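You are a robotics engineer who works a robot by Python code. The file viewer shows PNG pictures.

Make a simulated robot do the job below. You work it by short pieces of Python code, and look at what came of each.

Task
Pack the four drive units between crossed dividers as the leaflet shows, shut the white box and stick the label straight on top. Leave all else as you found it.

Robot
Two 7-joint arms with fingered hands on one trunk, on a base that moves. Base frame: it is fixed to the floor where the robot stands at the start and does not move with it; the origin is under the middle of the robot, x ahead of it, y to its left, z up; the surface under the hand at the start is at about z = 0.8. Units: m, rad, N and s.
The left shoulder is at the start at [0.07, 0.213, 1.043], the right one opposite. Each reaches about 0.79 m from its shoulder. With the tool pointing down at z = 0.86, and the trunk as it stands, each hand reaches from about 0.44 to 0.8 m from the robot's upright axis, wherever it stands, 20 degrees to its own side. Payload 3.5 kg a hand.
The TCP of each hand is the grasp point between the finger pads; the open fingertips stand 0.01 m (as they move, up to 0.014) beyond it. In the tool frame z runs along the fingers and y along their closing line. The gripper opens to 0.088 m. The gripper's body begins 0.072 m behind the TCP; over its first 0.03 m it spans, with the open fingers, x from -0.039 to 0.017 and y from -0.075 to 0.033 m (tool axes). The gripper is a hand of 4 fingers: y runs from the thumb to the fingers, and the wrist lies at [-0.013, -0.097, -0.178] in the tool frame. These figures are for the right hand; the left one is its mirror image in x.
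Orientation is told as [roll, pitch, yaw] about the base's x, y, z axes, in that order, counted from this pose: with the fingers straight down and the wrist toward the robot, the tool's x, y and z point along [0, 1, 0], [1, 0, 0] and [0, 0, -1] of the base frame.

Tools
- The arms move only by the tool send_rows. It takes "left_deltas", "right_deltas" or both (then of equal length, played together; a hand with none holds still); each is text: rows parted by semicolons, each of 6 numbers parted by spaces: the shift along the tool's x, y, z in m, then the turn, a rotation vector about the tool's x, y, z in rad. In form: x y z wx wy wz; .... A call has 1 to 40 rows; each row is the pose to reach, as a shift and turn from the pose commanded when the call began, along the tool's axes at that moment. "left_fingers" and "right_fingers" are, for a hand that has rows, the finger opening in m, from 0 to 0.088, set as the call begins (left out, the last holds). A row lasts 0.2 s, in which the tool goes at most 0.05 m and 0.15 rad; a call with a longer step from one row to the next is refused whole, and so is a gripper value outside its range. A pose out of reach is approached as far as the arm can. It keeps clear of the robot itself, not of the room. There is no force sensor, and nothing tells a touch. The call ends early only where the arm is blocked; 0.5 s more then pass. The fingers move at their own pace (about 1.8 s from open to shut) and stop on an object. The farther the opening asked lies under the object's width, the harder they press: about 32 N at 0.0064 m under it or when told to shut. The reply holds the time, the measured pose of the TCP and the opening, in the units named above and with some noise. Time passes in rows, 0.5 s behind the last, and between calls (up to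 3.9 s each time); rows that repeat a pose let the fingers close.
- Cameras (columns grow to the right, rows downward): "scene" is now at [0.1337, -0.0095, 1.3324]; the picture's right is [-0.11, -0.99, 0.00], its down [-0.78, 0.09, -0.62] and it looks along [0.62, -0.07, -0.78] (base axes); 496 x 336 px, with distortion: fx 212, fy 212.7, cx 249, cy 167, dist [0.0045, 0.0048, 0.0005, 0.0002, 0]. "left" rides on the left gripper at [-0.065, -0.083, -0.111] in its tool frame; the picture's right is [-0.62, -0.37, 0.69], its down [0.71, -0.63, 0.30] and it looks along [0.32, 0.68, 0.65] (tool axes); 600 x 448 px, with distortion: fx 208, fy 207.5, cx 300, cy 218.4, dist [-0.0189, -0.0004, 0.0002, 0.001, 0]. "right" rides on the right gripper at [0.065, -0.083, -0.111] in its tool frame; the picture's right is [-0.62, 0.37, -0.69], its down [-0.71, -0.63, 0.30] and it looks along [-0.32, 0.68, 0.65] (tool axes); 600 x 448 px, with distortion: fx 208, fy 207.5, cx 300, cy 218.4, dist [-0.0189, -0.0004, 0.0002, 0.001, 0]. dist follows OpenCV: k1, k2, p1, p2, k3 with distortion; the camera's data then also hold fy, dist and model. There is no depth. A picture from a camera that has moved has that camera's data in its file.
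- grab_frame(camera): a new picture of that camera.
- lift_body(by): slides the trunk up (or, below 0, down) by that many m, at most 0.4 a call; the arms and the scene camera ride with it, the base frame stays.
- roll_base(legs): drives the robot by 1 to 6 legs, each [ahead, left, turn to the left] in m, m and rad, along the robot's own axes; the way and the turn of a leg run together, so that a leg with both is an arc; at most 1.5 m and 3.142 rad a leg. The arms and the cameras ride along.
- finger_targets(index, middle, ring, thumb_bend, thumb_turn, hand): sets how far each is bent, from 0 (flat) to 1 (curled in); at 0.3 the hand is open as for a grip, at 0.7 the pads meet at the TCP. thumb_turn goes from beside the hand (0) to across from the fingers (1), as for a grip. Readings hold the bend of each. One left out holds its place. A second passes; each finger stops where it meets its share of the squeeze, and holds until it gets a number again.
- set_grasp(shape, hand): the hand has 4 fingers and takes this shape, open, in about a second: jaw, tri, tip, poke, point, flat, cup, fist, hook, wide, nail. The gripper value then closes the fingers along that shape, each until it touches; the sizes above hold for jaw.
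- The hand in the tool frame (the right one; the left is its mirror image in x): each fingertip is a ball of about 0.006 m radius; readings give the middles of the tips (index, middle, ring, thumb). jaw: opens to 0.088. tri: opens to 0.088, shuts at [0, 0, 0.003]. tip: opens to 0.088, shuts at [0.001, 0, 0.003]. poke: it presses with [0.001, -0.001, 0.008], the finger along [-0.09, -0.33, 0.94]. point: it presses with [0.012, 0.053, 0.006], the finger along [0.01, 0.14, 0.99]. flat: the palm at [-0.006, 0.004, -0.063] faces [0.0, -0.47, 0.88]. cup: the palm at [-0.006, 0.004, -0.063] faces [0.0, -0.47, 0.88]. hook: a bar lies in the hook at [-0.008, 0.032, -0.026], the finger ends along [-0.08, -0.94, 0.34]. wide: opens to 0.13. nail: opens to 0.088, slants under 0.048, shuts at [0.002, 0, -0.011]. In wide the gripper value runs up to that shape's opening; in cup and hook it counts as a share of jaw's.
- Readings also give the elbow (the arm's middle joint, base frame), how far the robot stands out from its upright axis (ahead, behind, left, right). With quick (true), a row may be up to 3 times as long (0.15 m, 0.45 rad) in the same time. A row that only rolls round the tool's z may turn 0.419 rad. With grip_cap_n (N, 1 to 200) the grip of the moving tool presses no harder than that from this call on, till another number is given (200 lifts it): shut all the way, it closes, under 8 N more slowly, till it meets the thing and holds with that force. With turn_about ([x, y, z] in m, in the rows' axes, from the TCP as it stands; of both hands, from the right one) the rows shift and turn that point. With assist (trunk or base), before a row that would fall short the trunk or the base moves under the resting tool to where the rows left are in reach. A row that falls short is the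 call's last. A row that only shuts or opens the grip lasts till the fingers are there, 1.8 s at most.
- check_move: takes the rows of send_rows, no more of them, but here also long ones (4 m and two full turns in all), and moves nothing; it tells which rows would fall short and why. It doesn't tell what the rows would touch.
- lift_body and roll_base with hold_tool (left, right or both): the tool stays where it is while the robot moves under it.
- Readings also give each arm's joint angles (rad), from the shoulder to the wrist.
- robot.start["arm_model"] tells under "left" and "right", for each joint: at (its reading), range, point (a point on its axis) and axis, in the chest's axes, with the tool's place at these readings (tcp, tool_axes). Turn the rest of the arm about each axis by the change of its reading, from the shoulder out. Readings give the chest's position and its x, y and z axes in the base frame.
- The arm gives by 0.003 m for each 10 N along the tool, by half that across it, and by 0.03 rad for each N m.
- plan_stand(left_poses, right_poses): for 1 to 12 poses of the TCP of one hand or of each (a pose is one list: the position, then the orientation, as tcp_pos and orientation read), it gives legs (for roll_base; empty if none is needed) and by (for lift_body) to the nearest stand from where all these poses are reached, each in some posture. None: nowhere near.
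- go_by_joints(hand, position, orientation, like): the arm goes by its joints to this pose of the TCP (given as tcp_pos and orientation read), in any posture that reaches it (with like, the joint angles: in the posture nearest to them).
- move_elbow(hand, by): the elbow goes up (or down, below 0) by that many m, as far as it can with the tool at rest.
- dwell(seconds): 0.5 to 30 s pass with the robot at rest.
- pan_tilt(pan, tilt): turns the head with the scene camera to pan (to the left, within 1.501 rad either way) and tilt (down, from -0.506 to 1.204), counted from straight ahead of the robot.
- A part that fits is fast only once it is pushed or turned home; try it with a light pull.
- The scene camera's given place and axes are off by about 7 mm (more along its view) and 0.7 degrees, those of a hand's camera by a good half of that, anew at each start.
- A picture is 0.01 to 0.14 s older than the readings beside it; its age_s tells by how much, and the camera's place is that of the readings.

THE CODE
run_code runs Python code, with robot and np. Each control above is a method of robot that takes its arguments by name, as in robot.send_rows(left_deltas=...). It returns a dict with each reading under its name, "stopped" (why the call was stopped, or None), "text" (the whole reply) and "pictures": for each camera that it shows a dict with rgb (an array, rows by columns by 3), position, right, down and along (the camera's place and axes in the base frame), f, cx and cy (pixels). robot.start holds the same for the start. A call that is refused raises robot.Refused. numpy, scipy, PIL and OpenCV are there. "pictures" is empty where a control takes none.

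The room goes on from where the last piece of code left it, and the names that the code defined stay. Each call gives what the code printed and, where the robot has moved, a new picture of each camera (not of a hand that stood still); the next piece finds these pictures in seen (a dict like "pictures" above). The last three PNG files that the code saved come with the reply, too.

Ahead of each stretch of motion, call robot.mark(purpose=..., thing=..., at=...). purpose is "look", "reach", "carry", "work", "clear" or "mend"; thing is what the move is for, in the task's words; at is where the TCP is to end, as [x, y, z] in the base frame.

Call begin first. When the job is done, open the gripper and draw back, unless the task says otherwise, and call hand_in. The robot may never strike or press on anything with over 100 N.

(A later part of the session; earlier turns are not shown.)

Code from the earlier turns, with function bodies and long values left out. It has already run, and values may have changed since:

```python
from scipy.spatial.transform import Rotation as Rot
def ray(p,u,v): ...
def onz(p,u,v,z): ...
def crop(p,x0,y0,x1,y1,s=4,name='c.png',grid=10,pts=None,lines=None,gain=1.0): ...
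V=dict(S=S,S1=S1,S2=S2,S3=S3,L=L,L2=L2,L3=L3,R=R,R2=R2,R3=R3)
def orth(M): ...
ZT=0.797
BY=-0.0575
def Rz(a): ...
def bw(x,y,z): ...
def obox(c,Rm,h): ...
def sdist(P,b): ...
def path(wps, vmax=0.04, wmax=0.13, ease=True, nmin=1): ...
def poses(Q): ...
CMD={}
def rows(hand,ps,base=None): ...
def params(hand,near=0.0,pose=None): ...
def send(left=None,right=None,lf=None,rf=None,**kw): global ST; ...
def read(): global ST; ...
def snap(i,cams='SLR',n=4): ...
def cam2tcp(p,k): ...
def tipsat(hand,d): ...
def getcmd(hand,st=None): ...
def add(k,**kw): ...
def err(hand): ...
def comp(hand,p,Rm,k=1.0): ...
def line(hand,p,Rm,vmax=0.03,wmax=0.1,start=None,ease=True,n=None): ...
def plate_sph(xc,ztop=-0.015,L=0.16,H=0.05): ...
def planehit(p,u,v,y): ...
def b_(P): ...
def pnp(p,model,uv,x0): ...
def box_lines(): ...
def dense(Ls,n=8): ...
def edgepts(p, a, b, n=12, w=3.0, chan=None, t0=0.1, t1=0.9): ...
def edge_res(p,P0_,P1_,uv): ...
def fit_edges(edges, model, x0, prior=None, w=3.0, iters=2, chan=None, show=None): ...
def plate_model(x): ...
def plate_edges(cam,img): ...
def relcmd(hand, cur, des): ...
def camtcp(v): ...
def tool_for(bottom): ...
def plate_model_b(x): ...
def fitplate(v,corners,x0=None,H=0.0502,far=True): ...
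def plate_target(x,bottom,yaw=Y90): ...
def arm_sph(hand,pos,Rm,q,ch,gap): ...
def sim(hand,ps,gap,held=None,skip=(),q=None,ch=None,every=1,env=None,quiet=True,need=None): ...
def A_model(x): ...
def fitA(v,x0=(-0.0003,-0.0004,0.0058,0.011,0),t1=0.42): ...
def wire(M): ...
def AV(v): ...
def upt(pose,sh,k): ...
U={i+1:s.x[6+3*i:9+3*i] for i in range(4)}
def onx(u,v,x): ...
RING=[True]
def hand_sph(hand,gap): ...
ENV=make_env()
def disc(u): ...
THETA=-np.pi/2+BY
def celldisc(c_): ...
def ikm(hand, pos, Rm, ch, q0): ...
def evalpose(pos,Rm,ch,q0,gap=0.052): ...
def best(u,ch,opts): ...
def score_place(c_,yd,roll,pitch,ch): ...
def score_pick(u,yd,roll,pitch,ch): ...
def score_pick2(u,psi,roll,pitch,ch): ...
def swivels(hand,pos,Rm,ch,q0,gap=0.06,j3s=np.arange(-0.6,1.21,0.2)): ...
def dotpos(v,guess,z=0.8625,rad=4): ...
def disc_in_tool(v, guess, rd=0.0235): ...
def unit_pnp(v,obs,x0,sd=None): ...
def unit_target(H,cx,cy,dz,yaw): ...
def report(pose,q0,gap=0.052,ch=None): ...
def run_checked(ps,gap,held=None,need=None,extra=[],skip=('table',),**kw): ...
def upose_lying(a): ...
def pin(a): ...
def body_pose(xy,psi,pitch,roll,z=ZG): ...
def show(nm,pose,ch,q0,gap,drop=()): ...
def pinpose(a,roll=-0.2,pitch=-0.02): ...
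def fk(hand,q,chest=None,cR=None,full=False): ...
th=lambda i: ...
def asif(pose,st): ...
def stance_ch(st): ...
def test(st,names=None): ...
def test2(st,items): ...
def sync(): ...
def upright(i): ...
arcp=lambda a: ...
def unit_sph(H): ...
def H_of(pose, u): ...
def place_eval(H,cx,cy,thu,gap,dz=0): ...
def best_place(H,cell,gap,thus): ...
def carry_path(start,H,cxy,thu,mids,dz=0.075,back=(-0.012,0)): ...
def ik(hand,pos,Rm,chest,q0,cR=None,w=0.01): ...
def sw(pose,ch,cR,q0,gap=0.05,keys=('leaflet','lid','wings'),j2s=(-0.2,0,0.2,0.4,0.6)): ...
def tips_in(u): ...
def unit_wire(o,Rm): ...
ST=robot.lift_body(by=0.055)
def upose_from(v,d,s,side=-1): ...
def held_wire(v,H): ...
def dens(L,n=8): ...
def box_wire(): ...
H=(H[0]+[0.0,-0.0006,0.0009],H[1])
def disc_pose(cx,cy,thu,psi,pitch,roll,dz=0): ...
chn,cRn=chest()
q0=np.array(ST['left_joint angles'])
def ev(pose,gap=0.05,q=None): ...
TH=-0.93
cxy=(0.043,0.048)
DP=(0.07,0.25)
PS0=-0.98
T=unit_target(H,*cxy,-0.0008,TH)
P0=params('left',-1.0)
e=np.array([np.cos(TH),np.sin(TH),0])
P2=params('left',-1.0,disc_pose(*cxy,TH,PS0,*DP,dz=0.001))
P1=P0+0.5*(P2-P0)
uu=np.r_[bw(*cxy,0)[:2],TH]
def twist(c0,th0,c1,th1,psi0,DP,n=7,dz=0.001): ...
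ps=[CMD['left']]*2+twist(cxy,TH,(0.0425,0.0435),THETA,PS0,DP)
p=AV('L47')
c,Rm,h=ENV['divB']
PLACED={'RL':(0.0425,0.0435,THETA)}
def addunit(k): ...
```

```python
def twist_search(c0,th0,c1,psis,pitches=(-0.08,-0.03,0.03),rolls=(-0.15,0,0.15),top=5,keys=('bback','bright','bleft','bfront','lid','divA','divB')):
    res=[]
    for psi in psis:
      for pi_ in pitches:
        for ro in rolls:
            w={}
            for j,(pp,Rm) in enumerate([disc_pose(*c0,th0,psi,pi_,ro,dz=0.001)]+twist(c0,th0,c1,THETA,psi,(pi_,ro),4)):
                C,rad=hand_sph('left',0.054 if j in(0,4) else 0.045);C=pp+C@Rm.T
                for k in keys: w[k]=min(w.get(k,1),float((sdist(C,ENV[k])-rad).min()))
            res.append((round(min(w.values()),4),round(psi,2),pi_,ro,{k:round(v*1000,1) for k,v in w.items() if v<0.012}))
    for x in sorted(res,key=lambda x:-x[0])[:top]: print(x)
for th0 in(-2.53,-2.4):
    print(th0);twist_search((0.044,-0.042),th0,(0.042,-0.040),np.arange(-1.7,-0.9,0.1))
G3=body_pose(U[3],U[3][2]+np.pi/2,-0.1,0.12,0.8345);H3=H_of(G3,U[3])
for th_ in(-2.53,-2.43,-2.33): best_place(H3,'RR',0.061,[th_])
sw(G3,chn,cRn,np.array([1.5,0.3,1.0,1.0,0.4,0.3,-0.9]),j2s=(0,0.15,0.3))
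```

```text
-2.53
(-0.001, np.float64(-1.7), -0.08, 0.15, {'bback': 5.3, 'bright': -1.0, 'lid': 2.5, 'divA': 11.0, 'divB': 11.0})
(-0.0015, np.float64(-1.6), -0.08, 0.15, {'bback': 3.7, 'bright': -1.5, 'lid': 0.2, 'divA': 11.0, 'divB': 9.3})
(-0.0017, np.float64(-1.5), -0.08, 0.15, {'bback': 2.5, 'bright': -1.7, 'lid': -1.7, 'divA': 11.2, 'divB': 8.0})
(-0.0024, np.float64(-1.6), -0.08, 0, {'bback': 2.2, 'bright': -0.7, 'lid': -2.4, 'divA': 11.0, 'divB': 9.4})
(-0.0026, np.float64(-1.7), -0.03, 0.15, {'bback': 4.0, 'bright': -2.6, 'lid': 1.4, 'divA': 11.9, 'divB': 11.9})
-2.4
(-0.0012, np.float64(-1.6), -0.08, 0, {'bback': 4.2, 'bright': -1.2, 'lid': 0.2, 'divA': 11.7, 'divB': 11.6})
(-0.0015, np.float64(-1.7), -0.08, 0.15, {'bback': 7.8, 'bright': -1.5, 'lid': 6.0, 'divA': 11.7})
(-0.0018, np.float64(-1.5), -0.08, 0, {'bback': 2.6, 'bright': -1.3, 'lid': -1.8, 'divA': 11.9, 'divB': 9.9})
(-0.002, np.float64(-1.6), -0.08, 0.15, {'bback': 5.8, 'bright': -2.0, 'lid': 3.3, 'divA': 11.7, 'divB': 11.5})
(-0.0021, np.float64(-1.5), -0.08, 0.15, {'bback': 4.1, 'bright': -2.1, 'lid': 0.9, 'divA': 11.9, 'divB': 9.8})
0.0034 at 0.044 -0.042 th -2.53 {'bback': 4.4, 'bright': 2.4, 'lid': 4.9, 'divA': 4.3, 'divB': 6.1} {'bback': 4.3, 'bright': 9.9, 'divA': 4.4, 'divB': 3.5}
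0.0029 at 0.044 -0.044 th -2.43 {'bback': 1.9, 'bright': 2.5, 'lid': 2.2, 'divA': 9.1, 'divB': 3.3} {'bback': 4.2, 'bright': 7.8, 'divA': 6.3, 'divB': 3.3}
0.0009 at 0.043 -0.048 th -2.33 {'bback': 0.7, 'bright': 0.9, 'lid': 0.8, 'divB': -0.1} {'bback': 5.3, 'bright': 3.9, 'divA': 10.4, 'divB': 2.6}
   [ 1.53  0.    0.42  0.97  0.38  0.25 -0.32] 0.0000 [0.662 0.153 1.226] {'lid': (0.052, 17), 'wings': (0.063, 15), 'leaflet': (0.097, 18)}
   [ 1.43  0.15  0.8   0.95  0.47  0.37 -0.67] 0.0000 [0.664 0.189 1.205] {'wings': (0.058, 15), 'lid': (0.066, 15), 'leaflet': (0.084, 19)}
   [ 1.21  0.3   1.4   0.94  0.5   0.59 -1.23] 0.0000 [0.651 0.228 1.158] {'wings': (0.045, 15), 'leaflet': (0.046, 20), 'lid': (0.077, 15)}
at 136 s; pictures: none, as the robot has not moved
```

```python
robot.mark(purpose='reach',thing='second drive unit',at=[float(x) for x in G3[0]])
P0=params('left',-1.6);PG=params('left',-0.2,G3)
W=[P0,P0+[-0.003,-0.001,0.022,0.05,0,0],[0.60,-0.025,0.96,-1.25,0.1,0.2],[0.595,-0.04,1.07,-0.85,0.18,0.15],[0.63,-0.025,1.145,-0.55,0.22,0.12],[0.72,0.0,1.15,-0.35,0.15,0.12],[0.86,0.03,1.03,-0.23,0.0,0.12],PG+[-0.002,0,0.062,0,0,0]]
ps=[CMD['left']]+poses(path(W,vmax=0.047,wmax=0.14));print(len(ps))
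q=sim('left',ps,0.07,skip=('table','uRL'),quiet=False,every=2)
print(robot.check_move(left_deltas=rows('left',ps+[G3]))['text'][:300])
```

```text
21
0 [ 0.616 -0.008  0.866] [ 1.85  0.02  0.27  2.12 -0.34  0.52 -1.7 ] 0.000 0.000 {'divA': (0.003, 0), 'bleft': (0.007, 21), 'lid': (0.024, 33)}
2 [ 0.608 -0.012  0.911] [ 2.01 -0.01  0.35  2.26 -0.2   0.62 -1.42] 0.000 0.000 {'lid': (0.027, 14), 'wings': (0.027, 14), 'bleft': (0.039, 21)}
4 [ 0.6   -0.024  0.956] [ 2.22 -0.14  0.54  2.35  0.14  0.63 -0.76] 0.000 0.000 {'lid': (0.026, 14), 'wings': (0.026, 14), 'bback': (0.081, 7)}
6 [ 0.596 -0.036  1.025] [ 2.52 -0.17  0.79  2.39  0.4   0.34 -0.21] 0.000 0.000 {'lid': (0.021, 14), 'wings': (0.023, 9), 'bback': (0.144, 7)}
8 [ 0.6   -0.038  1.099] [ 2.71 -0.04  0.94  2.33  0.54 -0.05  0.05] 0.000 0.000 {'lid': (0.011, 9), 'wings': (0.053, 7), 'leaflet': (0.175, 21)}
10 [ 0.648 -0.019  1.147] [ 2.74  0.07  0.9   2.19  0.66 -0.28  0.09] 0.000 0.000 {'lid': (0.027, 0), 'wings': (0.096, 0), 'leaflet': (0.179, 21)}
12 [0.736 0.004 1.148] [ 2.63  0.09  0.75  2.01  0.71 -0.22 -0.  ] 0.000 0.000 {'lid': (0.047, 21), 'wings': (0.115, 21), 'leaflet': (0.186, 21)}
14 [0.807 0.02  1.095] [ 2.43  0.08  0.61  1.85  0.66 -0.04 -0.06] 0.000 0.000 {'lid': (0.095, 45), 'wings': (0.113, 21), 'back': (0.187, 10)}
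16 [0.864 0.031 1.025] [ 2.19  0.05  0.5   1.66  0.57  0.12 -0.11] 0.000 0.000 {'lid': (0.077, 46), 'wings': (0.121, 46), 'back': (0.132, 10)}
18 [0.913 0.038 0.949] [ 1.92  0.02  0.42  1.39  0.47  0.21 -0.18] 0.000 0.000 {'lid': (0.065, 67), 'disp': (0.075, 21), 'back': (0.085, 8)}
20 [0.936 0.04  0.899] [ 1.74 -0.    0.38  1.19  0.4   0.23 -0.21] 0.000 0.000 {'back': (0.063, 8), 'lid': (0.063, 67), 'disp': (0.063, 21)}
worst {'divA': (0.003, 0, 0), 'bleft': (0.007, 21, 0), 'lid': (0.01, 7, 9), 'wings': (0.023, 9, 6), 'divB': (0.027, 0, 0), 'bback': (0.031, 7, 0)} ikerr 0.0000 q [ 1.74 -0.    0.38  1.19  0.4   0.23 -0.21]
every row is in reach
left fingertips at the last pose, as now bent (base frame): [[0.963, 0.028, 0.836], [0.965, 0.042, 0.838], [0.931, 0.057, 0.891], [0.912, 0.046, 0.833]]
at 136 s; pictures: scene
```

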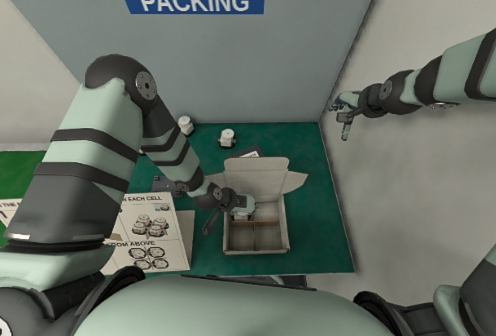

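```python
W=[P0,P0+[-0.003,-0.001,0.022,0.05,0,0],[0.598,-0.028,0.96,-1.25,0.1,0.2],[0.585,-0.045,1.07,-0.85,0.18,0.15],[0.612,-0.032,1.155,-0.55,0.22,0.12],[0.72,0.0,1.16,-0.35,0.15,0.12],[0.86,0.03,1.03,-0.23,0.0,0.12],PG+[-0.002,0,0.056,0,0,0]]
ps=[CMD['left']]+poses(path(W,vmax=0.047,wmax=0.14))
r=run_checked(ps,0.07,need={'*':0.002,'lid':0.018,'leaflet':0.02},skip=('table','uRL'),lf=0.072,grip_cap_n=15)
sync();snap(48,'SL');p=AV('L48')
crop(p,270,190,450,370,5,'a.png',gain=1.5,lines=unit_wire(*upright(3)))
crop(V['S48'],205,170,305,270,8,'b.png',gain=1.4)
```

```text
worst {'divA': (0.003, 0, 0), 'bleft': (0.007, 21, 0), 'lid': (0.022, 7, 9), 'wings': (0.024, 33, 0), 'divB': (0.027, 0, 0), 'bback': (0.031, 7, 0)} ikerr 0.0000 q [ 1.72  0.01  0.41  1.17  0.41  0.24 -0.25]
every row is in reach
t 142.6 stopped None chest [0.2705, 0.0213, 1.2675]
left [0.9376, 0.0417, 0.8917] [0.126, -0.097, -0.207] gap 0.0716 q [1.728, -0.012, 0.358, 1.18, 0.393, 0.234, -0.201] elbow [0.6618, 0.1518, 1.2841]
 err left [ 0.0016  0.0014 -0.0017] [0.006 0.002 0.002]
at 143 s; pictures: scene, left, a.png, b.png
```

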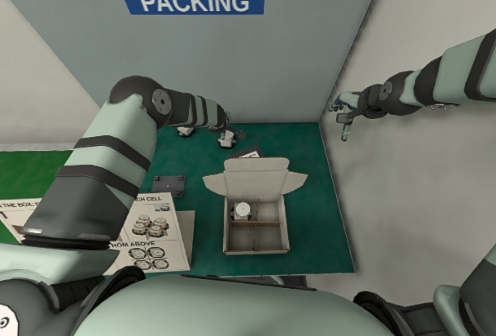

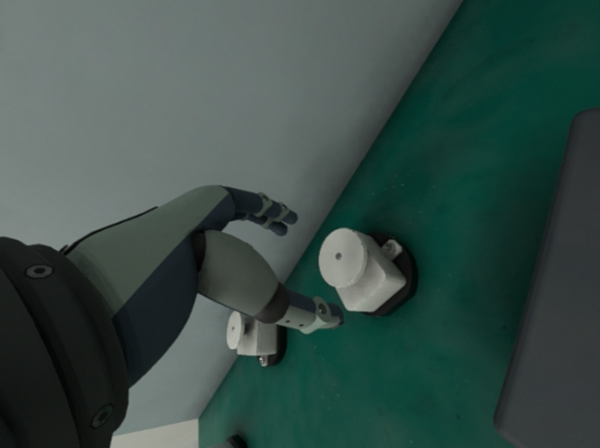

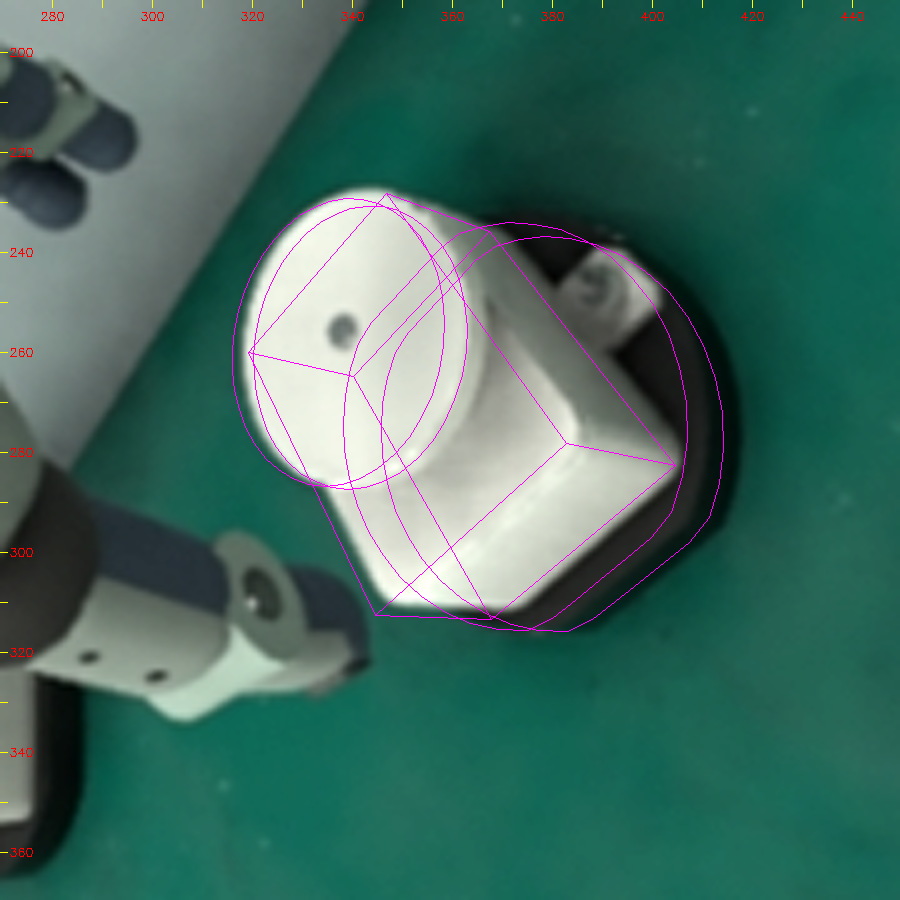

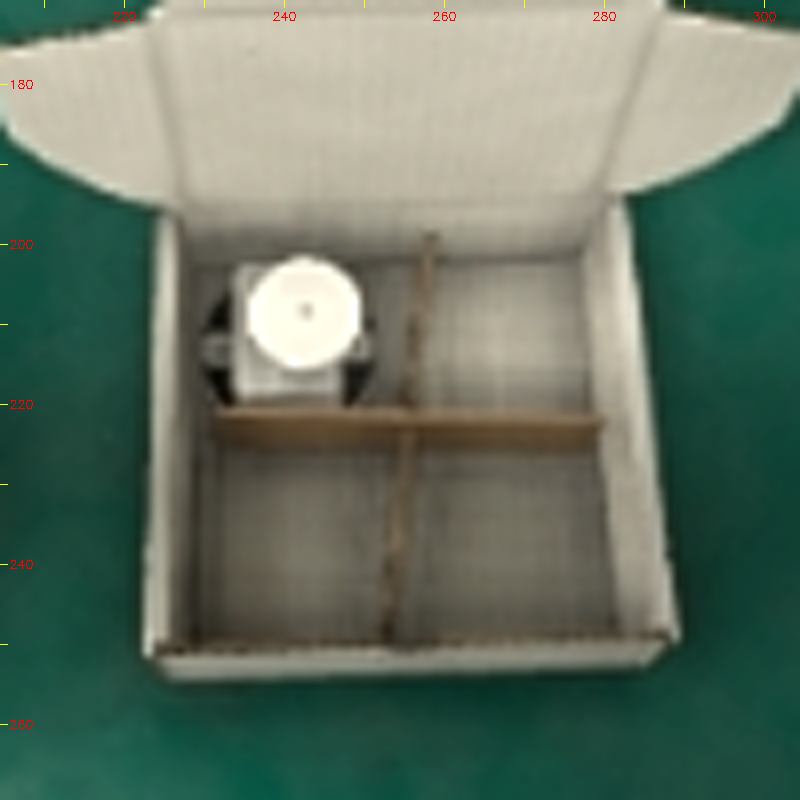

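```python
p=AV('S48')
crop(p,210,185,300,262,11,'a.png',gain=1.3,lines=box_wire()+unit_wire(bw(0.0425,0.0435,0.0053),Rz(THETA))[-1:])
crop(AV('S43'),210,185,300,262,11,'b.png',gain=1.3,lines=box_wire())
for nm,uv in(('A rear',(258.4,198.7)),('cross',(255.6,221.3)),('B left',(231.3,220.8)),('B right',(279.6,221.8)),('A front',(253.2,243))):
    print(nm,b_(onz(p,*uv,0.852)) if callable(b_) else None)
```

```text
A rear [ 0.0806 -0.0185  0.055 ]
cross [ 0.0028 -0.0054  0.055 ]
B left [0.0064 0.074  0.055 ]
B right [-0.0008 -0.0838  0.055 ]
A front [-0.0645  0.005   0.055 ]
at 143 s; pictures: a.png, b.png
```

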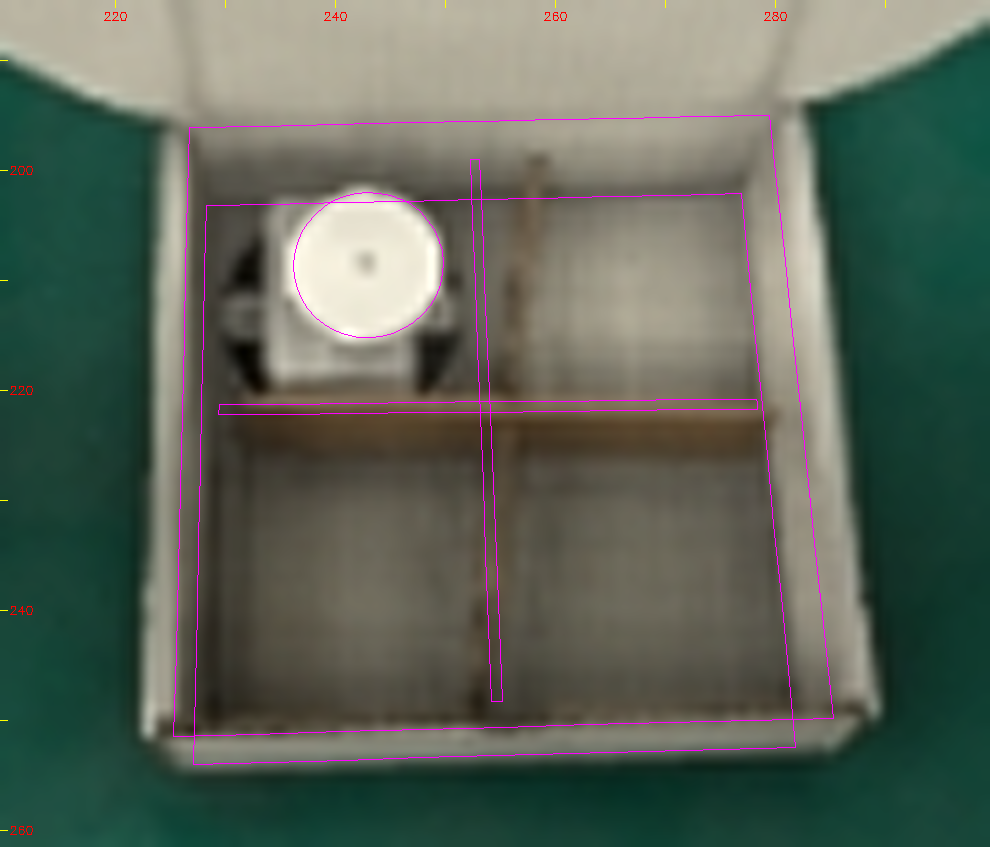

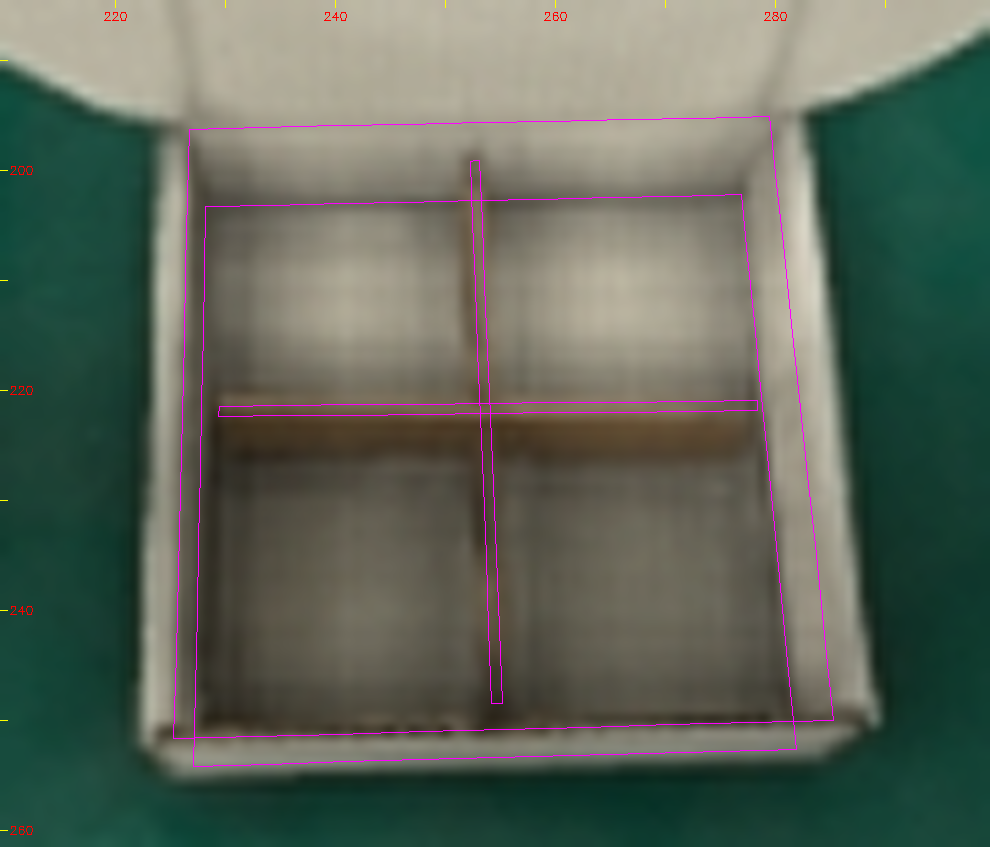

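```python
def setcross(cx,cy,ya,yb):
    ENV['divA']=obox(bw(cx,cy,0.827-ZT),Rz(BY+ya),[0.08,0.0018,0.025]);ENV['divB']=obox(bw(cx,cy,0.827-ZT),Rz(BY+yb),[0.0018,0.08,0.025])
setcross(0.0028,-0.0054,-0.16,-0.045)
def fit_unit(v,u0,z0=0.7995,show=True):
    return u0
a=onz(AV('L48'),338,255.7,0.862);s=onz(AV('L48'),388.3,247.3,0.8195);print(a,s)
U[3]=np.r_[a[:2]-0.0084*np.array([np.cos(-1.78),np.sin(-1.78)]),-1.78]
t_=np.arctan2(*(s[:2]-U[3][:2])[::-1]);print(U[3],t_,np.linalg.norm(s[:2]-U[3][:2]))
crop(AV('L48'),290,200,440,340,7,'a.png',gain=1.3,lines=unit_wire(*upright(3)))
```

```text
[0.9352 0.0303 0.862 ] [0.9306 0.0089 0.8195]
[ 0.937   0.0385 -1.78  ] -1.781922028578376 0.030371033281293376
at 143 s; pictures: a.png
```

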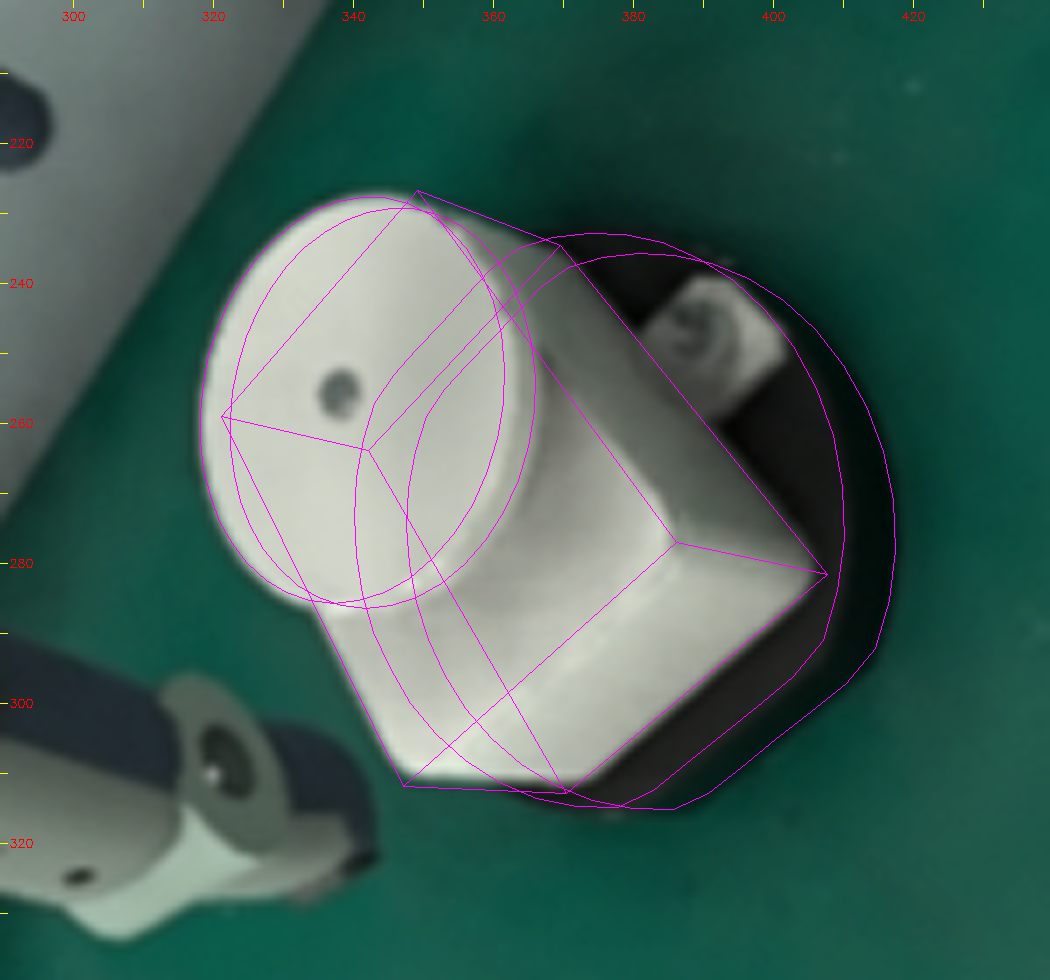

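```python
G3=body_pose(U[3],U[3][2]+np.pi/2,-0.1,0.12,0.833)
r=run_checked(line('left',G3[0],G3[1],0.016),0.072,need={'*':0.015})
print(tips_in(U[3]))
e=err('left')[0];tgt=(CMD['left'][0]-e*[1,1,0]*(np.linalg.norm(e[:2])>0.002),CMD['left'][1])
r=send(left=[tgt]*3,lf=0.051,grip_cap_n=16);print(ST['left_fingertips']);print(tips_in(U[3]))
sync();snap(49,'L')
crop(AV('L49'),230,160,430,360,5,'a.png',gain=1.7,lines=unit_wire(*upright(3)))
```

```text
worst {'disp': (0.043, 45, 4), 'lid': (0.046, 54, 4), 'back': (0.061, 8, 3), 'wings': (0.062, 67, 4), 'leaflet': (0.098, 55, 4), 'u2': (0.132, 14, 4)} ikerr 0.0000 q [ 1.53 -0.04  0.35  0.96  0.35  0.23 -0.24]
every row is in reach
t 144.4 stopped None chest [0.2704, 0.0213, 1.2675]
left [0.9365, 0.0381, 0.8352] [0.125, -0.098, -0.206] gap 0.0716 q [1.541, -0.051, 0.326, 0.979, 0.354, 0.229, -0.216] elbow [0.6553, 0.1433, 1.2314]
 err left [-0.      0.0001 -0.0007] [0.005 0.001 0.004]
[[ 0.0071  0.0421  0.0348]
 [-0.0076  0.0421  0.0363]
 [-0.0143 -0.0121  0.0849]
 [ 0.0008 -0.0424  0.029 ]]
t 146.3 stopped None chest [0.2704, 0.0213, 1.2675]
left [0.9367, 0.0381, 0.8354] [0.125, -0.096, -0.206] gap 0.0529 q [1.541, -0.051, 0.328, 0.979, 0.354, 0.227, -0.216] elbow [0.6553, 0.1433, 1.2314]
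 err left [ 0.0002  0.0001 -0.0005] [0.006 0.003 0.004]
[[-0.0074, 0.0319, 0.0033], [0.0081, 0.0316, 0.0028], [0.0213, -0.0048, -0.0535], [-0.0006, -0.0341, 0.0029]]
[[ 0.0073  0.032   0.0348]
 [-0.008   0.0314  0.0372]
 [-0.0139 -0.0103  0.0909]
 [ 0.0008 -0.0338  0.0297]]
at 146 s; pictures: scene, left, a.png
```

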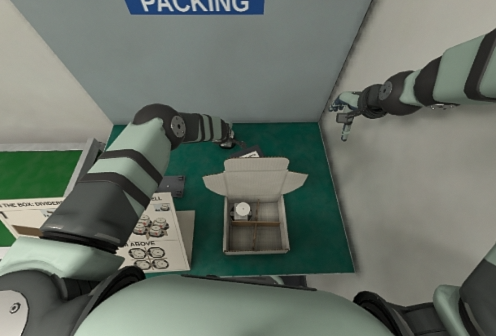

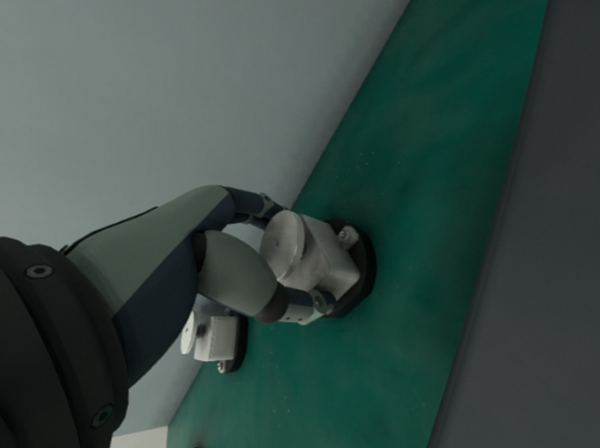

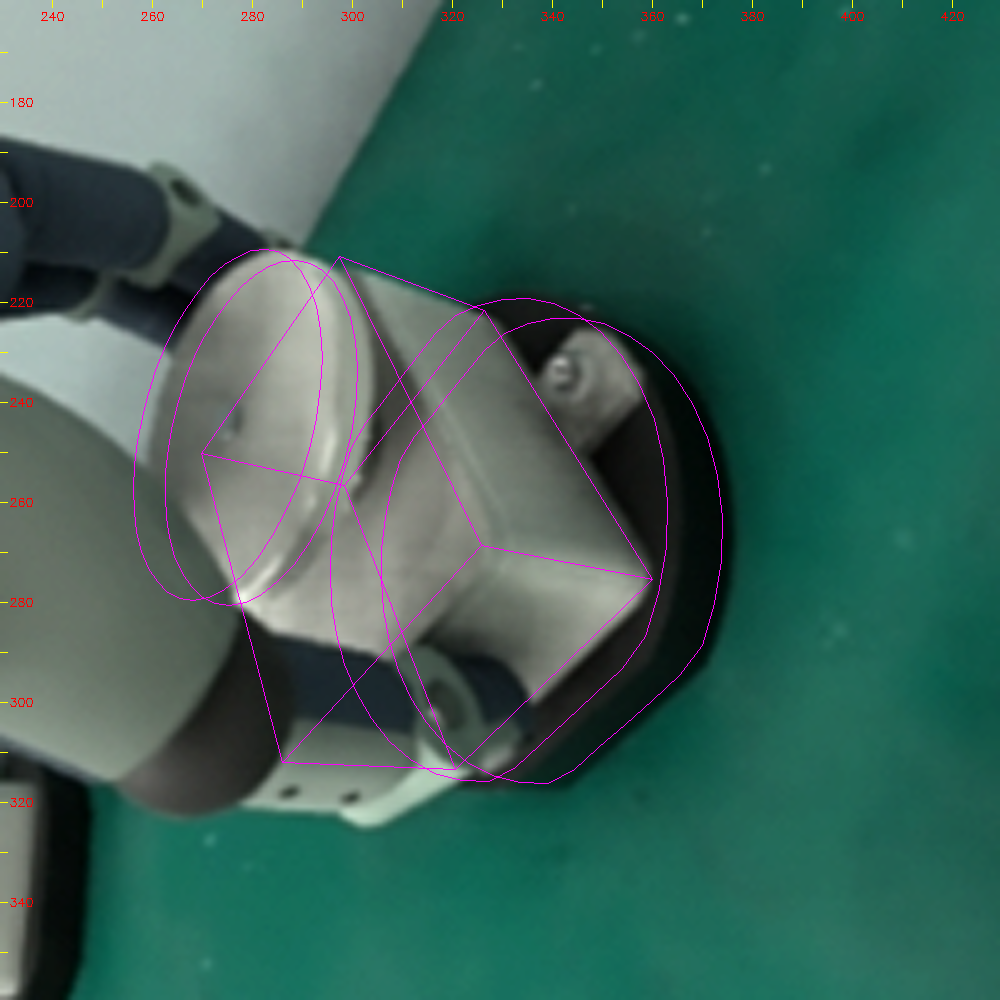

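```python
u=upose_from('L49',(275.8,244),(342.3,234.3),side=1);u[2]=-1.775
H=H_of(camtcp('L49'),u);print(H[0]);H=(H[0]+[0,-0.0005,0.0012],H[1])
def tilted(H,x,ylow,zlow,tau,thu):
    Rt=Rz(BY)@Rot.from_rotvec([-tau,0,0]).as_matrix()@Rz(-BY);Ru=Rt@Rz(thu)
    o=bw(x,ylow,zlow-ZT)-Rt@Rz(BY)@[0,0.0372,0];Rd=Ru@H[1].T
    return o-Rd@H[0],Rd
TH=-2.53
K=[tilted(H,0.042,-0.029,0.885,0.45,TH),tilted(H,0.044,-0.028,0.862,0.5,TH),tilted(H,0.044,-0.027,0.843,0.5,TH),tilted(H,0.044,-0.013,0.842,0.36,TH),tilted(H,0.044,-0.001,0.842,0.08,TH)]
PK=[params('left',-0.9,k) for k in K]
for k in PK: print(k.round(3))
P0=params('left',-0.2)
W=[P0,P0+[-0.004,0,0.05,0,0,0],[0.86,0.025,1.05,-0.23,0.0,0.12],[0.725,-0.01,1.19,-0.35,0.15,0.12],[0.605,-0.05,1.185,-0.55,0.22,0.12],[0.578,-0.07,1.07,-0.8,0.05,0.05],PK[0]]
cp=poses(path(W,vmax=0.042,wmax=0.13));print(len(cp))
q=sim('left',cp,0.056,unit_sph(H),skip=('table',),quiet=False,every=2)
p2=poses(path(PK,vmax=0.012,wmax=0.1,ease=False))
q=sim('left',p2,0.056,unit_sph(H),q=q,skip=('table',),quiet=False)
print(robot.check_move(left_deltas=rows('left',cp+p2))['text'][:300])
```

```text
L49 len 0.0215 [0.9336 0.0373] -1.7164919650911585
[-0.0058 -0.0062  0.0341]
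[ 0.614 -0.091  0.935 -0.879 -0.442 -0.177]
[ 0.616 -0.087  0.912 -0.861 -0.479 -0.216]
[ 0.616 -0.086  0.893 -0.861 -0.479 -0.216]
[ 0.617 -0.079  0.89  -0.905 -0.376 -0.111]
[ 0.617 -0.079  0.881 -0.955 -0.161  0.075]
23
0 [0.936 0.038 0.852] [ 1.59 -0.04  0.34  1.03  0.36  0.23 -0.22] 0.000 0.000 {'lid': (0.052, 52), 'disp': (0.056, 25), 'back': (0.064, 10)}
2 [0.924 0.037 0.924] [ 1.83 -0.    0.39  1.3   0.43  0.24 -0.18] 0.000 0.000 {'disp': (0.05, 96), 'lid': (0.058, 67), 'back': (0.076, 10)}
4 [0.891 0.031 0.998] [ 2.08  0.03  0.46  1.54  0.52  0.16 -0.13] 0.000 0.000 {'disp': (0.09, 97), 'lid': (0.092, 67), 'back': (0.107, 10)}
6 [0.849 0.023 1.067] [ 2.31  0.05  0.54  1.72  0.61  0.03 -0.09] 0.000 0.000 {'lid': (0.091, 46), 'wings': (0.142, 95), 'back': (0.147, 10)}
8 [0.804 0.012 1.134] [ 2.51  0.07  0.64  1.83  0.67 -0.15 -0.07] 0.000 0.000 {'lid': (0.096, 95), 'wings': (0.12, 95), 'back': (0.19, 10)}
10 [ 0.745 -0.004  1.186] [ 2.68  0.09  0.77  1.91  0.73 -0.34 -0.05] 0.000 0.000 {'lid': (0.062, 96), 'wings': (0.129, 97), 'leaflet': (0.197, 90)}
12 [ 0.667 -0.027  1.189] [ 2.75  0.09  0.96  2.06  0.78 -0.39  0.05] 0.000 0.000 {'lid': (0.04, 74), 'wings': (0.113, 75), 'leaflet': (0.185, 88)}
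14 [ 0.598 -0.054  1.177] [ 2.75  0.07  1.15  2.18  0.79 -0.37  0.12] 0.000 0.000 {'lid': (0.045, 80), 'wings': (0.107, 79), 'leaflet': (0.195, 87)}
16 [ 0.58  -0.066  1.099] [ 2.58 -0.02  1.12  2.36  0.72  0.09  0.16] 0.000 0.000 {'lid': (0.031, 10), 'wings': (0.055, 80), 'leaflet': (0.191, 88)}
18 [ 0.582 -0.078  1.02 ] [ 2.28 -0.13  0.94  2.42  0.68  0.69  0.12] 0.000 0.000 {'lid': (0.031, 10), 'wings': (0.032, 9), 'bright': (0.116, 76)}
20 [ 0.599 -0.087  0.961] [ 1.91 -0.03  0.44  2.32 -0.46  1.08 -0.98] 0.000 0.001 {'lid': (0.017, 10), 'wings': (0.017, 10), 'bback': (0.058, 84)}
22 [ 0.614 -0.091  0.935] [ 1.6   0.08  0.3   2.16 -1.12  0.92 -1.66] 0.000 0.000 {'lid': (0.003, 10), 'wings': (0.003, 10), 'leaflet': (0.011, 68)}
worst {'lid': (0.003, 10, 22), 'wings': (0.003, 10, 22), 'leaflet': (0.011, 68, 22), 'bback': (0.026, 85, 22), 'divA': (0.038, 89, 22), 'bright': (0.039, 80, 22)} ikerr 0.0003 q [ 1.6   0.08  0.3   2.16 -1.12  0.92 -1.66]
0 [ 0.616 -0.088  0.923] [ 1.53  0.11  0.3   2.11 -1.18  0.87 -1.72] 0.000 0.000 {'lid': (0.002, 10), 'wings': (0.002, 10), 'leaflet': (0.003, 68)}
1 [ 0.616 -0.087  0.912] [ 1.48  0.13  0.3   2.07 -1.19  0.83 -1.75] 0.000 0.000 {'leaflet': (-0.001, 68), 'lid': (0.001, 10), 'wings': (0.001, 10)}
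2 [ 0.616 -0.087  0.9  ] [ 1.44  0.14  0.31  2.03 -1.18  0.81 -1.75] 0.000 0.000 {'leaflet': (-0.001, 68), 'lid': (0.001, 10), 'wings': (0.001, 10)}
3 [ 0.617 -0.083  0.892] [ 1.44  0.14  0.32  2.02 -1.13  0.83 -1.73] 0.000 0.000 {'leaflet': (-0.0, 52), 'lid': (0.001, 10), 'wings': (0.001, 10)}
4 [ 0.617 -0.079  0.89 ] [ 1.51  0.12  0.34  2.07 -0.97  0.91 -1.64] 0.000 0.000 {'divA': (-0.004, 121), 'lid': (0.001, 10), 'wings': (0.001, 10)}
5 [ 0.617 -0.079  0.887] [ 1.57  0.12  0.42  2.09 -0.69  0.98 -1.47] 0.000 0.000 {'divA': (-0.006, 90), 'lid': (0.001, 10), 'wings': (0.001, 10)}
6 [ 0.617 -0.079  0.884] [ 1.59  0.15  0.57  2.1  -0.31  1.01 -1.28] 0.000 0.000 {'divA': (-0.006, 86), 'lid': (0.001, 10), 'wings': (0.001, 10)}
7 [ 0.617 -0.079  0.881] [ 1.56  0.17  0.75  2.09  0.12  1.02 -1.08] 0.000 0.000 {'divA': (-0.005, 92), 'lid': (0.001, 10), 'wings': (0.001, 10)}
worst {'divA': (-0.006, 90, 5), 'leaflet': (-0.001, 68, 2), 'lid': (0.001, 10, 1), 'wings': (0.001, 10, 1), 'divB': (0.003, 97, 7), 'bback': (0.004, 82, 2)} ikerr 0.0001 q [ 1.56  0.17  0.75  2.09  0.12  1.02 -1.08]
every row is in reach
left fingertips at the last pose, as now bent (base frame): [[0.63, -0.11, 0.883], [0.642, -0.101, 0.884], [0.623, -0.059, 0.934], [0.598, -0.052, 0.873]]
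at 146 s; pictures: scene
```

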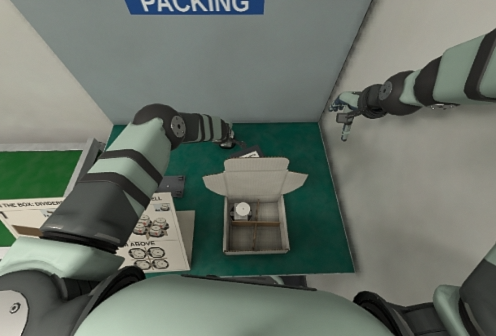

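```python
def H_from(v,dot,threl,axis_up):
    # unit in the tool frame: mid-plane from the fingertips, the rest from the ray to the dot on the disc
    tp,Rt=camtcp(v);ft=np.array(ST['left_fingertips']);mid=(ft[:2].mean(0)+ft[3])/2
    z=axis_up/np.linalg.norm(axis_up);xf=ft[1]-ft[0];n=np.array([0,1.,0]);n-=z*(n@z);n/=np.linalg.norm(n)
    xu_=Rot.from_rotvec(z*threl).apply(n);Ru=np.c_[xu_,np.cross(z,xu_),z]
    p=AV(v);o=Rt.T@(np.array(p['position'])-tp);d=Rt.T@ray(p,*dot)
    off=0.0084*xu_@n;s=((mid-o)@n+off)/(d@n);D=o+s*d
    return D-Ru@[0.0084,0,0.0625],Ru
upz=camtcp('L49')[1].T@[0,0,1]
H=H_from('L49',(275.8,244),-np.pi/2,upz);print(H[0],camtcp('L49')[0]+camtcp('L49')[1]@H[0])
H=(H[0]+[0,0,0.0008],H[1])
UT=lambda cx,cy,zb,t_:unit_target(H,cx,cy,zb-0.8023,t_)
TF=BY-np.pi
K=[UT(0.040,-0.043,0.885,TF-0.04),UT(0.043,-0.046,0.866,TF-0.06),UT(0.043,-0.0535,0.858,TF-0.07),UT(0.043,-0.0535,0.8455,TF-0.07),UT(0.043,-0.035,0.8455,TF)]
PK=[params('left',-1.6,k) for k in K]
P0=params('left',-0.2)
W=[P0,P0+[-0.004,0,0.05,0,0,0],[0.86,0.025,1.05,-0.23,0.0,0.12],[0.725,-0.01,1.19,-0.4,0.15,0.12],[0.605,-0.05,1.185,-0.75,0.22,0.12],[0.585,-0.075,1.06,-1.25,0.1,0.12],PK[0]]
cp=poses(path(W,vmax=0.042,wmax=0.13));print(len(cp))
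q=sim('left',cp,0.056,unit_sph(H),skip=('table',),quiet=False,every=3)
p2=poses(path(PK,vmax=0.008,wmax=0.1,ease=False))
q=sim('left',p2,0.056,unit_sph(H),q=q,skip=('table',),quiet=False)
print(robot.check_move(left_deltas=rows('left',cp+p2))['text'][:300])
```

```text
[-0.0047 -0.0044  0.0354] [0.9358 0.0381 0.7985]
23
0 [0.936 0.038 0.853] [ 1.59 -0.04  0.34  1.03  0.36  0.23 -0.22] 0.000 0.000 {'lid': (0.052, 52), 'disp': (0.056, 25), 'back': (0.064, 10)}
3 [0.908 0.034 0.965] [ 1.97  0.02  0.42  1.44  0.48  0.21 -0.15] 0.000 0.000 {'disp': (0.065, 96), 'lid': (0.071, 67), 'back': (0.091, 10)}
6 [0.846 0.022 1.073] [ 2.32  0.05  0.55  1.73  0.61  0.02 -0.08] 0.000 0.000 {'lid': (0.093, 46), 'wings': (0.141, 95), 'back': (0.15, 10)}
9 [0.771 0.003 1.17 ] [ 2.62  0.09  0.71  1.88  0.69 -0.27 -0.09] 0.000 0.000 {'lid': (0.073, 95), 'wings': (0.125, 96), 'leaflet': (0.202, 90)}
12 [ 0.655 -0.031  1.189] [ 2.76  0.12  0.97  2.1   0.73 -0.37 -0.04] 0.000 0.000 {'lid': (0.036, 75), 'wings': (0.11, 75), 'leaflet': (0.184, 88)}
15 [ 0.594 -0.061  1.157] [ 2.67  0.12  1.13  2.24  0.68 -0.23 -0.18] 0.000 0.000 {'lid': (0.034, 81), 'wings': (0.088, 80), 'leaflet': (0.193, 89)}
18 [ 0.585 -0.077  1.046] [ 2.33  0.06  0.96  2.32  0.48  0.29 -0.61] 0.000 0.000 {'lid': (0.033, 14), 'wings': (0.035, 115), 'bright': (0.136, 75)}
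21 [ 0.605 -0.085  0.938] [ 1.87  0.2   0.69  2.12  0.01  0.38 -1.5 ] 0.000 0.000 {'lid': (0.013, 117), 'wings': (0.013, 117), 'bback': (0.034, 85)}
22 [ 0.61  -0.086  0.922] [ 1.81  0.21  0.66  2.06 -0.06  0.33 -1.61] 0.000 0.000 {'lid': (0.007, 48), 'wings': (0.008, 117), 'bback': (0.018, 85)}
worst {'lid': (0.007, 48, 22), 'wings': (0.008, 117, 22), 'bback': (0.018, 85, 22), 'bright': (0.02, 79, 22), 'divA': (0.033, 90, 22), 'divB': (0.033, 69, 22)} ikerr 0.0000 q [ 1.81  0.21  0.66  2.06 -0.06  0.33 -1.61]
0 [ 0.611 -0.086  0.914] [ 1.79  0.21  0.65  2.04 -0.07  0.32 -1.63] 0.000 0.000 {'lid': (0.005, 48), 'wings': (0.007, 117), 'bback': (0.011, 85)}
1 [ 0.612 -0.088  0.907] [ 1.77  0.2   0.64  2.01 -0.08  0.31 -1.65] 0.000 0.000 {'lid': (-0.0, 68), 'bback': (0.006, 85), 'wings': (0.006, 117)}
2 [ 0.612 -0.091  0.9  ] [ 1.74  0.19  0.64  1.99 -0.09  0.3  -1.66] 0.000 0.000 {'lid': (-0.006, 68), 'bback': (0.005, 85), 'wings': (0.005, 117)}
3 [ 0.612 -0.096  0.895] [ 1.73  0.17  0.65  1.96 -0.09  0.3  -1.66] 0.000 0.000 {'lid': (-0.012, 68), 'bright': (0.001, 79), 'bback': (0.005, 117)}
4 [ 0.612 -0.096  0.887] [ 1.7   0.16  0.64  1.94 -0.1   0.3  -1.68] 0.000 0.000 {'lid': (-0.012, 68), 'bright': (0.001, 79), 'divB': (0.003, 69)}
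5 [ 0.612 -0.093  0.882] [ 1.69  0.17  0.63  1.94 -0.11  0.31 -1.68] 0.000 0.000 {'lid': (-0.008, 68), 'divA': (0.001, 91), 'divB': (0.003, 69)}
6 [ 0.613 -0.086  0.882] [ 1.69  0.19  0.62  1.97 -0.12  0.34 -1.68] 0.000 0.000 {'divA': (-0.006, 92), 'lid': (0.0, 68), 'divB': (0.003, 69)}
7 [ 0.613 -0.078  0.882] [ 1.69  0.21  0.61  1.99 -0.12  0.37 -1.69] 0.000 0.000 {'divA': (-0.006, 88), 'divB': (0.002, 69), 'bback': (0.005, 117)}
worst {'lid': (-0.012, 68, 3), 'divA': (-0.006, 92, 6), 'bright': (0.001, 79, 4), 'divB': (0.002, 69, 7), 'bback': (0.005, 85, 2), 'wings': (0.005, 117, 2)} ikerr 0.0000 q [ 1.69  0.21  0.61  1.99 -0.12  0.37 -1.69]
every row is in reach
left fingertips at the last pose, as now bent (base frame): [[0.605, -0.11, 0.882], [0.62, -0.111, 0.883], [0.628, -0.069, 0.937], [0.616, -0.045, 0.876]]
at 146 s; pictures: scene
```

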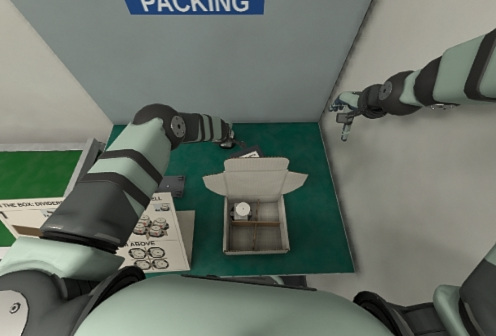

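```python
def run2(hand,ps,gap,held=None,need=None,skip=('table',),ring=None,go=True,extra=[],**kw):
    old=RING[0]
    if ring is not None: RING[0]=ring
    try: sim(hand,ps+extra,gap,held,skip=skip,need=need if go else None)
    finally: RING[0]=old
    t=robot.check_move(**{hand+'_deltas':rows(hand,ps+extra)})['text'];print(t.split('\n')[0][:300])
    if not go: return
    if not t.startswith('every'): raise RuntimeError('short')
    return send(**{hand:ps},**kw)
PR0=params('right',0.0);YA=BY-0.035
A1=np.r_[bw(0.010,-0.036,0.848-ZT),YA,0,0];A2=np.r_[bw(0.010,-0.0108,0.848-ZT),YA,0,0]
W=[PR0,[0.64,-0.235,1.09,0,0.25,0],[0.578,-0.15,0.99,-0.05,0.22,0],np.r_[bw(0.008,-0.04,0.90-ZT),YA,0.04,0],A1]
pa=poses(path(W,vmax=0.045));pb=poses(path([A1,A2],vmax=0.008,ease=False));print(len(pa),len(pb))
RING[0]=True;sim('right',pa,0.088,skip=('table',),quiet=False);RING[0]=False
run2('right',pa+pb,0.088,ring=True,go=False)
```

```text
12 4
0 [ 0.725 -0.266  1.118] [ 2.7   0.01 -0.09  2.07 -0.17 -0.04 -0.2 ] 0.000 0.000 {'wall': (0.053, 47), 'wings': (0.106, 21), 'lid': (0.129, 21)}
1 [ 0.693 -0.258  1.112] [ 2.74 -0.01 -0.08  2.14 -0.16 -0.11 -0.19] 0.000 0.000 {'wall': (0.061, 47), 'wings': (0.098, 21), 'lid': (0.121, 21)}
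2 [ 0.657 -0.244  1.099] [ 2.77 -0.04 -0.06  2.23 -0.14 -0.13 -0.16] 0.000 0.000 {'wall': (0.074, 47), 'wings': (0.08, 0), 'lid': (0.11, 5)}
3 [ 0.627 -0.225  1.08 ] [ 2.77 -0.07 -0.01  2.35 -0.12 -0.03 -0.12] 0.000 0.000 {'wings': (0.039, 0), 'lid': (0.08, 5), 'wall': (0.093, 47)}
4 [ 0.604 -0.203  1.054] [ 2.73 -0.11  0.07  2.45 -0.09  0.13 -0.04] 0.000 0.000 {'wings': (0.0, 0), 'lid': (0.056, 6), 'wall': (0.099, 66)}
5 [ 0.587 -0.179  1.025] [ 2.64 -0.17  0.17  2.5  -0.03  0.29  0.09] 0.000 0.000 {'wings': (0.006, 10), 'lid': (0.039, 3), 'wall': (0.099, 66)}
6 [ 0.578 -0.153  0.994] [ 2.53 -0.27  0.28  2.5   0.06  0.43  0.27] 0.000 0.000 {'wings': (0.015, 17), 'lid': (0.023, 3), 'wall': (0.099, 66)}
7 [ 0.578 -0.125  0.964] [ 2.41 -0.39  0.4   2.46  0.22  0.55  0.51] 0.000 0.000 {'lid': (0.018, 3), 'wings': (0.018, 17), 'bright': (0.075, 7)}
8 [ 0.578 -0.097  0.934] [ 2.18 -0.4   0.59  2.4   0.68  0.65  0.8 ] 0.000 0.000 {'lid': (0.02, 1), 'wings': (0.02, 1), 'bright': (0.052, 14)}
9 [ 0.578 -0.08   0.897] [ 1.88 -0.4   0.66  2.28  1.07  0.76  0.97] 0.000 0.000 {'lid': (0.022, 1), 'wings': (0.022, 1), 'bback': (0.029, 0)}
10 [ 0.579 -0.077  0.864] [ 1.71 -0.4   0.61  2.18  1.16  0.84  0.98] 0.000 0.000 {'divA': (0.013, 0), 'bback': (0.02, 0), 'bright': (0.021, 15)}
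11 [ 0.58  -0.076  0.848] [ 1.63 -0.38  0.59  2.12  1.19  0.88  0.95] 0.000 0.000 {'divA': (0.01, 1), 'bback': (0.02, 0), 'bright': (0.022, 16)}
worst {'wings': (0.0, 0, 4), 'divA': (0.01, 1, 11), 'lid': (0.018, 3, 7), 'bback': (0.02, 0, 11), 'bright': (0.021, 15, 10), 'divB': (0.028, 23, 11)} ikerr 0.0001 q [ 1.63 -0.38  0.59  2.12  1.19  0.88  0.95]
worst {'divA': (-0.007, 0, 14), 'wings': (0.0, 0, 4), 'uRL': (0.016, 2, 15), 'lid': (0.018, 3, 7), 'bback': (0.02, 0, 15), 'bright': (0.021, 15, 10)} ikerr 0.0001 q [ 1.57 -0.36  0.7   2.05  1.29  0.85  0.91]
every row is in reach
at 146 s; pictures: scene
```

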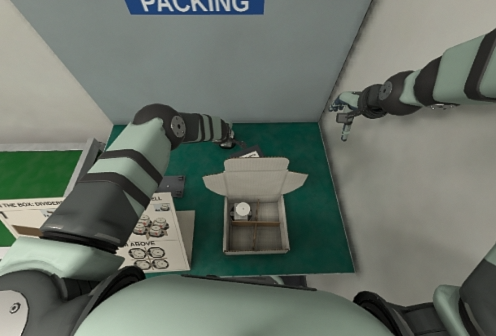

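```python
W=[PR0,[0.635,-0.215,1.11,0.05,0.3,0],[0.572,-0.14,1.05,0.1,0.36,0],[0.573,-0.095,0.95,0.0,0.17,0],np.r_[bw(0.008,-0.038,0.89-ZT),YA,0.02,0],A1]
pa=poses(path(W,vmax=0.045))
robot.mark(purpose='mend',thing='crossed dividers: square them',at=[float(x) for x in A2[:3]])
r=run2('right',pa,0.088,ring=True,need={'*':0.007,'wings':0.012},extra=[])
sync();snap(50,'SR');p=AV('R50')
crop(p,150,100,450,400,3,'a.png',gain=1.6,lines=box_wire())
```

```text
worst {'divA': (0.01, 1, 11), 'wings': (0.019, 17, 6), 'bback': (0.02, 0, 11), 'lid': (0.02, 1, 10), 'bright': (0.022, 16, 11), 'divB': (0.028, 23, 11)} ikerr 0.0001 q [ 1.63 -0.37  0.59  2.12  1.19  0.88  0.95]
every row is in reach
t 147.5 stopped stopped in row 1 (right hand): the arm was blocked; the commanded pose is now the measured one chest [0.2715, 0.021, 1.2664]
right [0.7438, -0.2704, 1.1195] [-0.001, 0.006, 0.0] gap 0.0876 q [2.665, 0.29, 0.164, 2.042, 0.168, -0.005, -0.33] elbow [0.4343, -0.3078, 1.5067]
 err right [ 0.1639 -0.1941  0.2715] [-0.001  0.006  0.093]
at 148 s; pictures: scene, a.png
```

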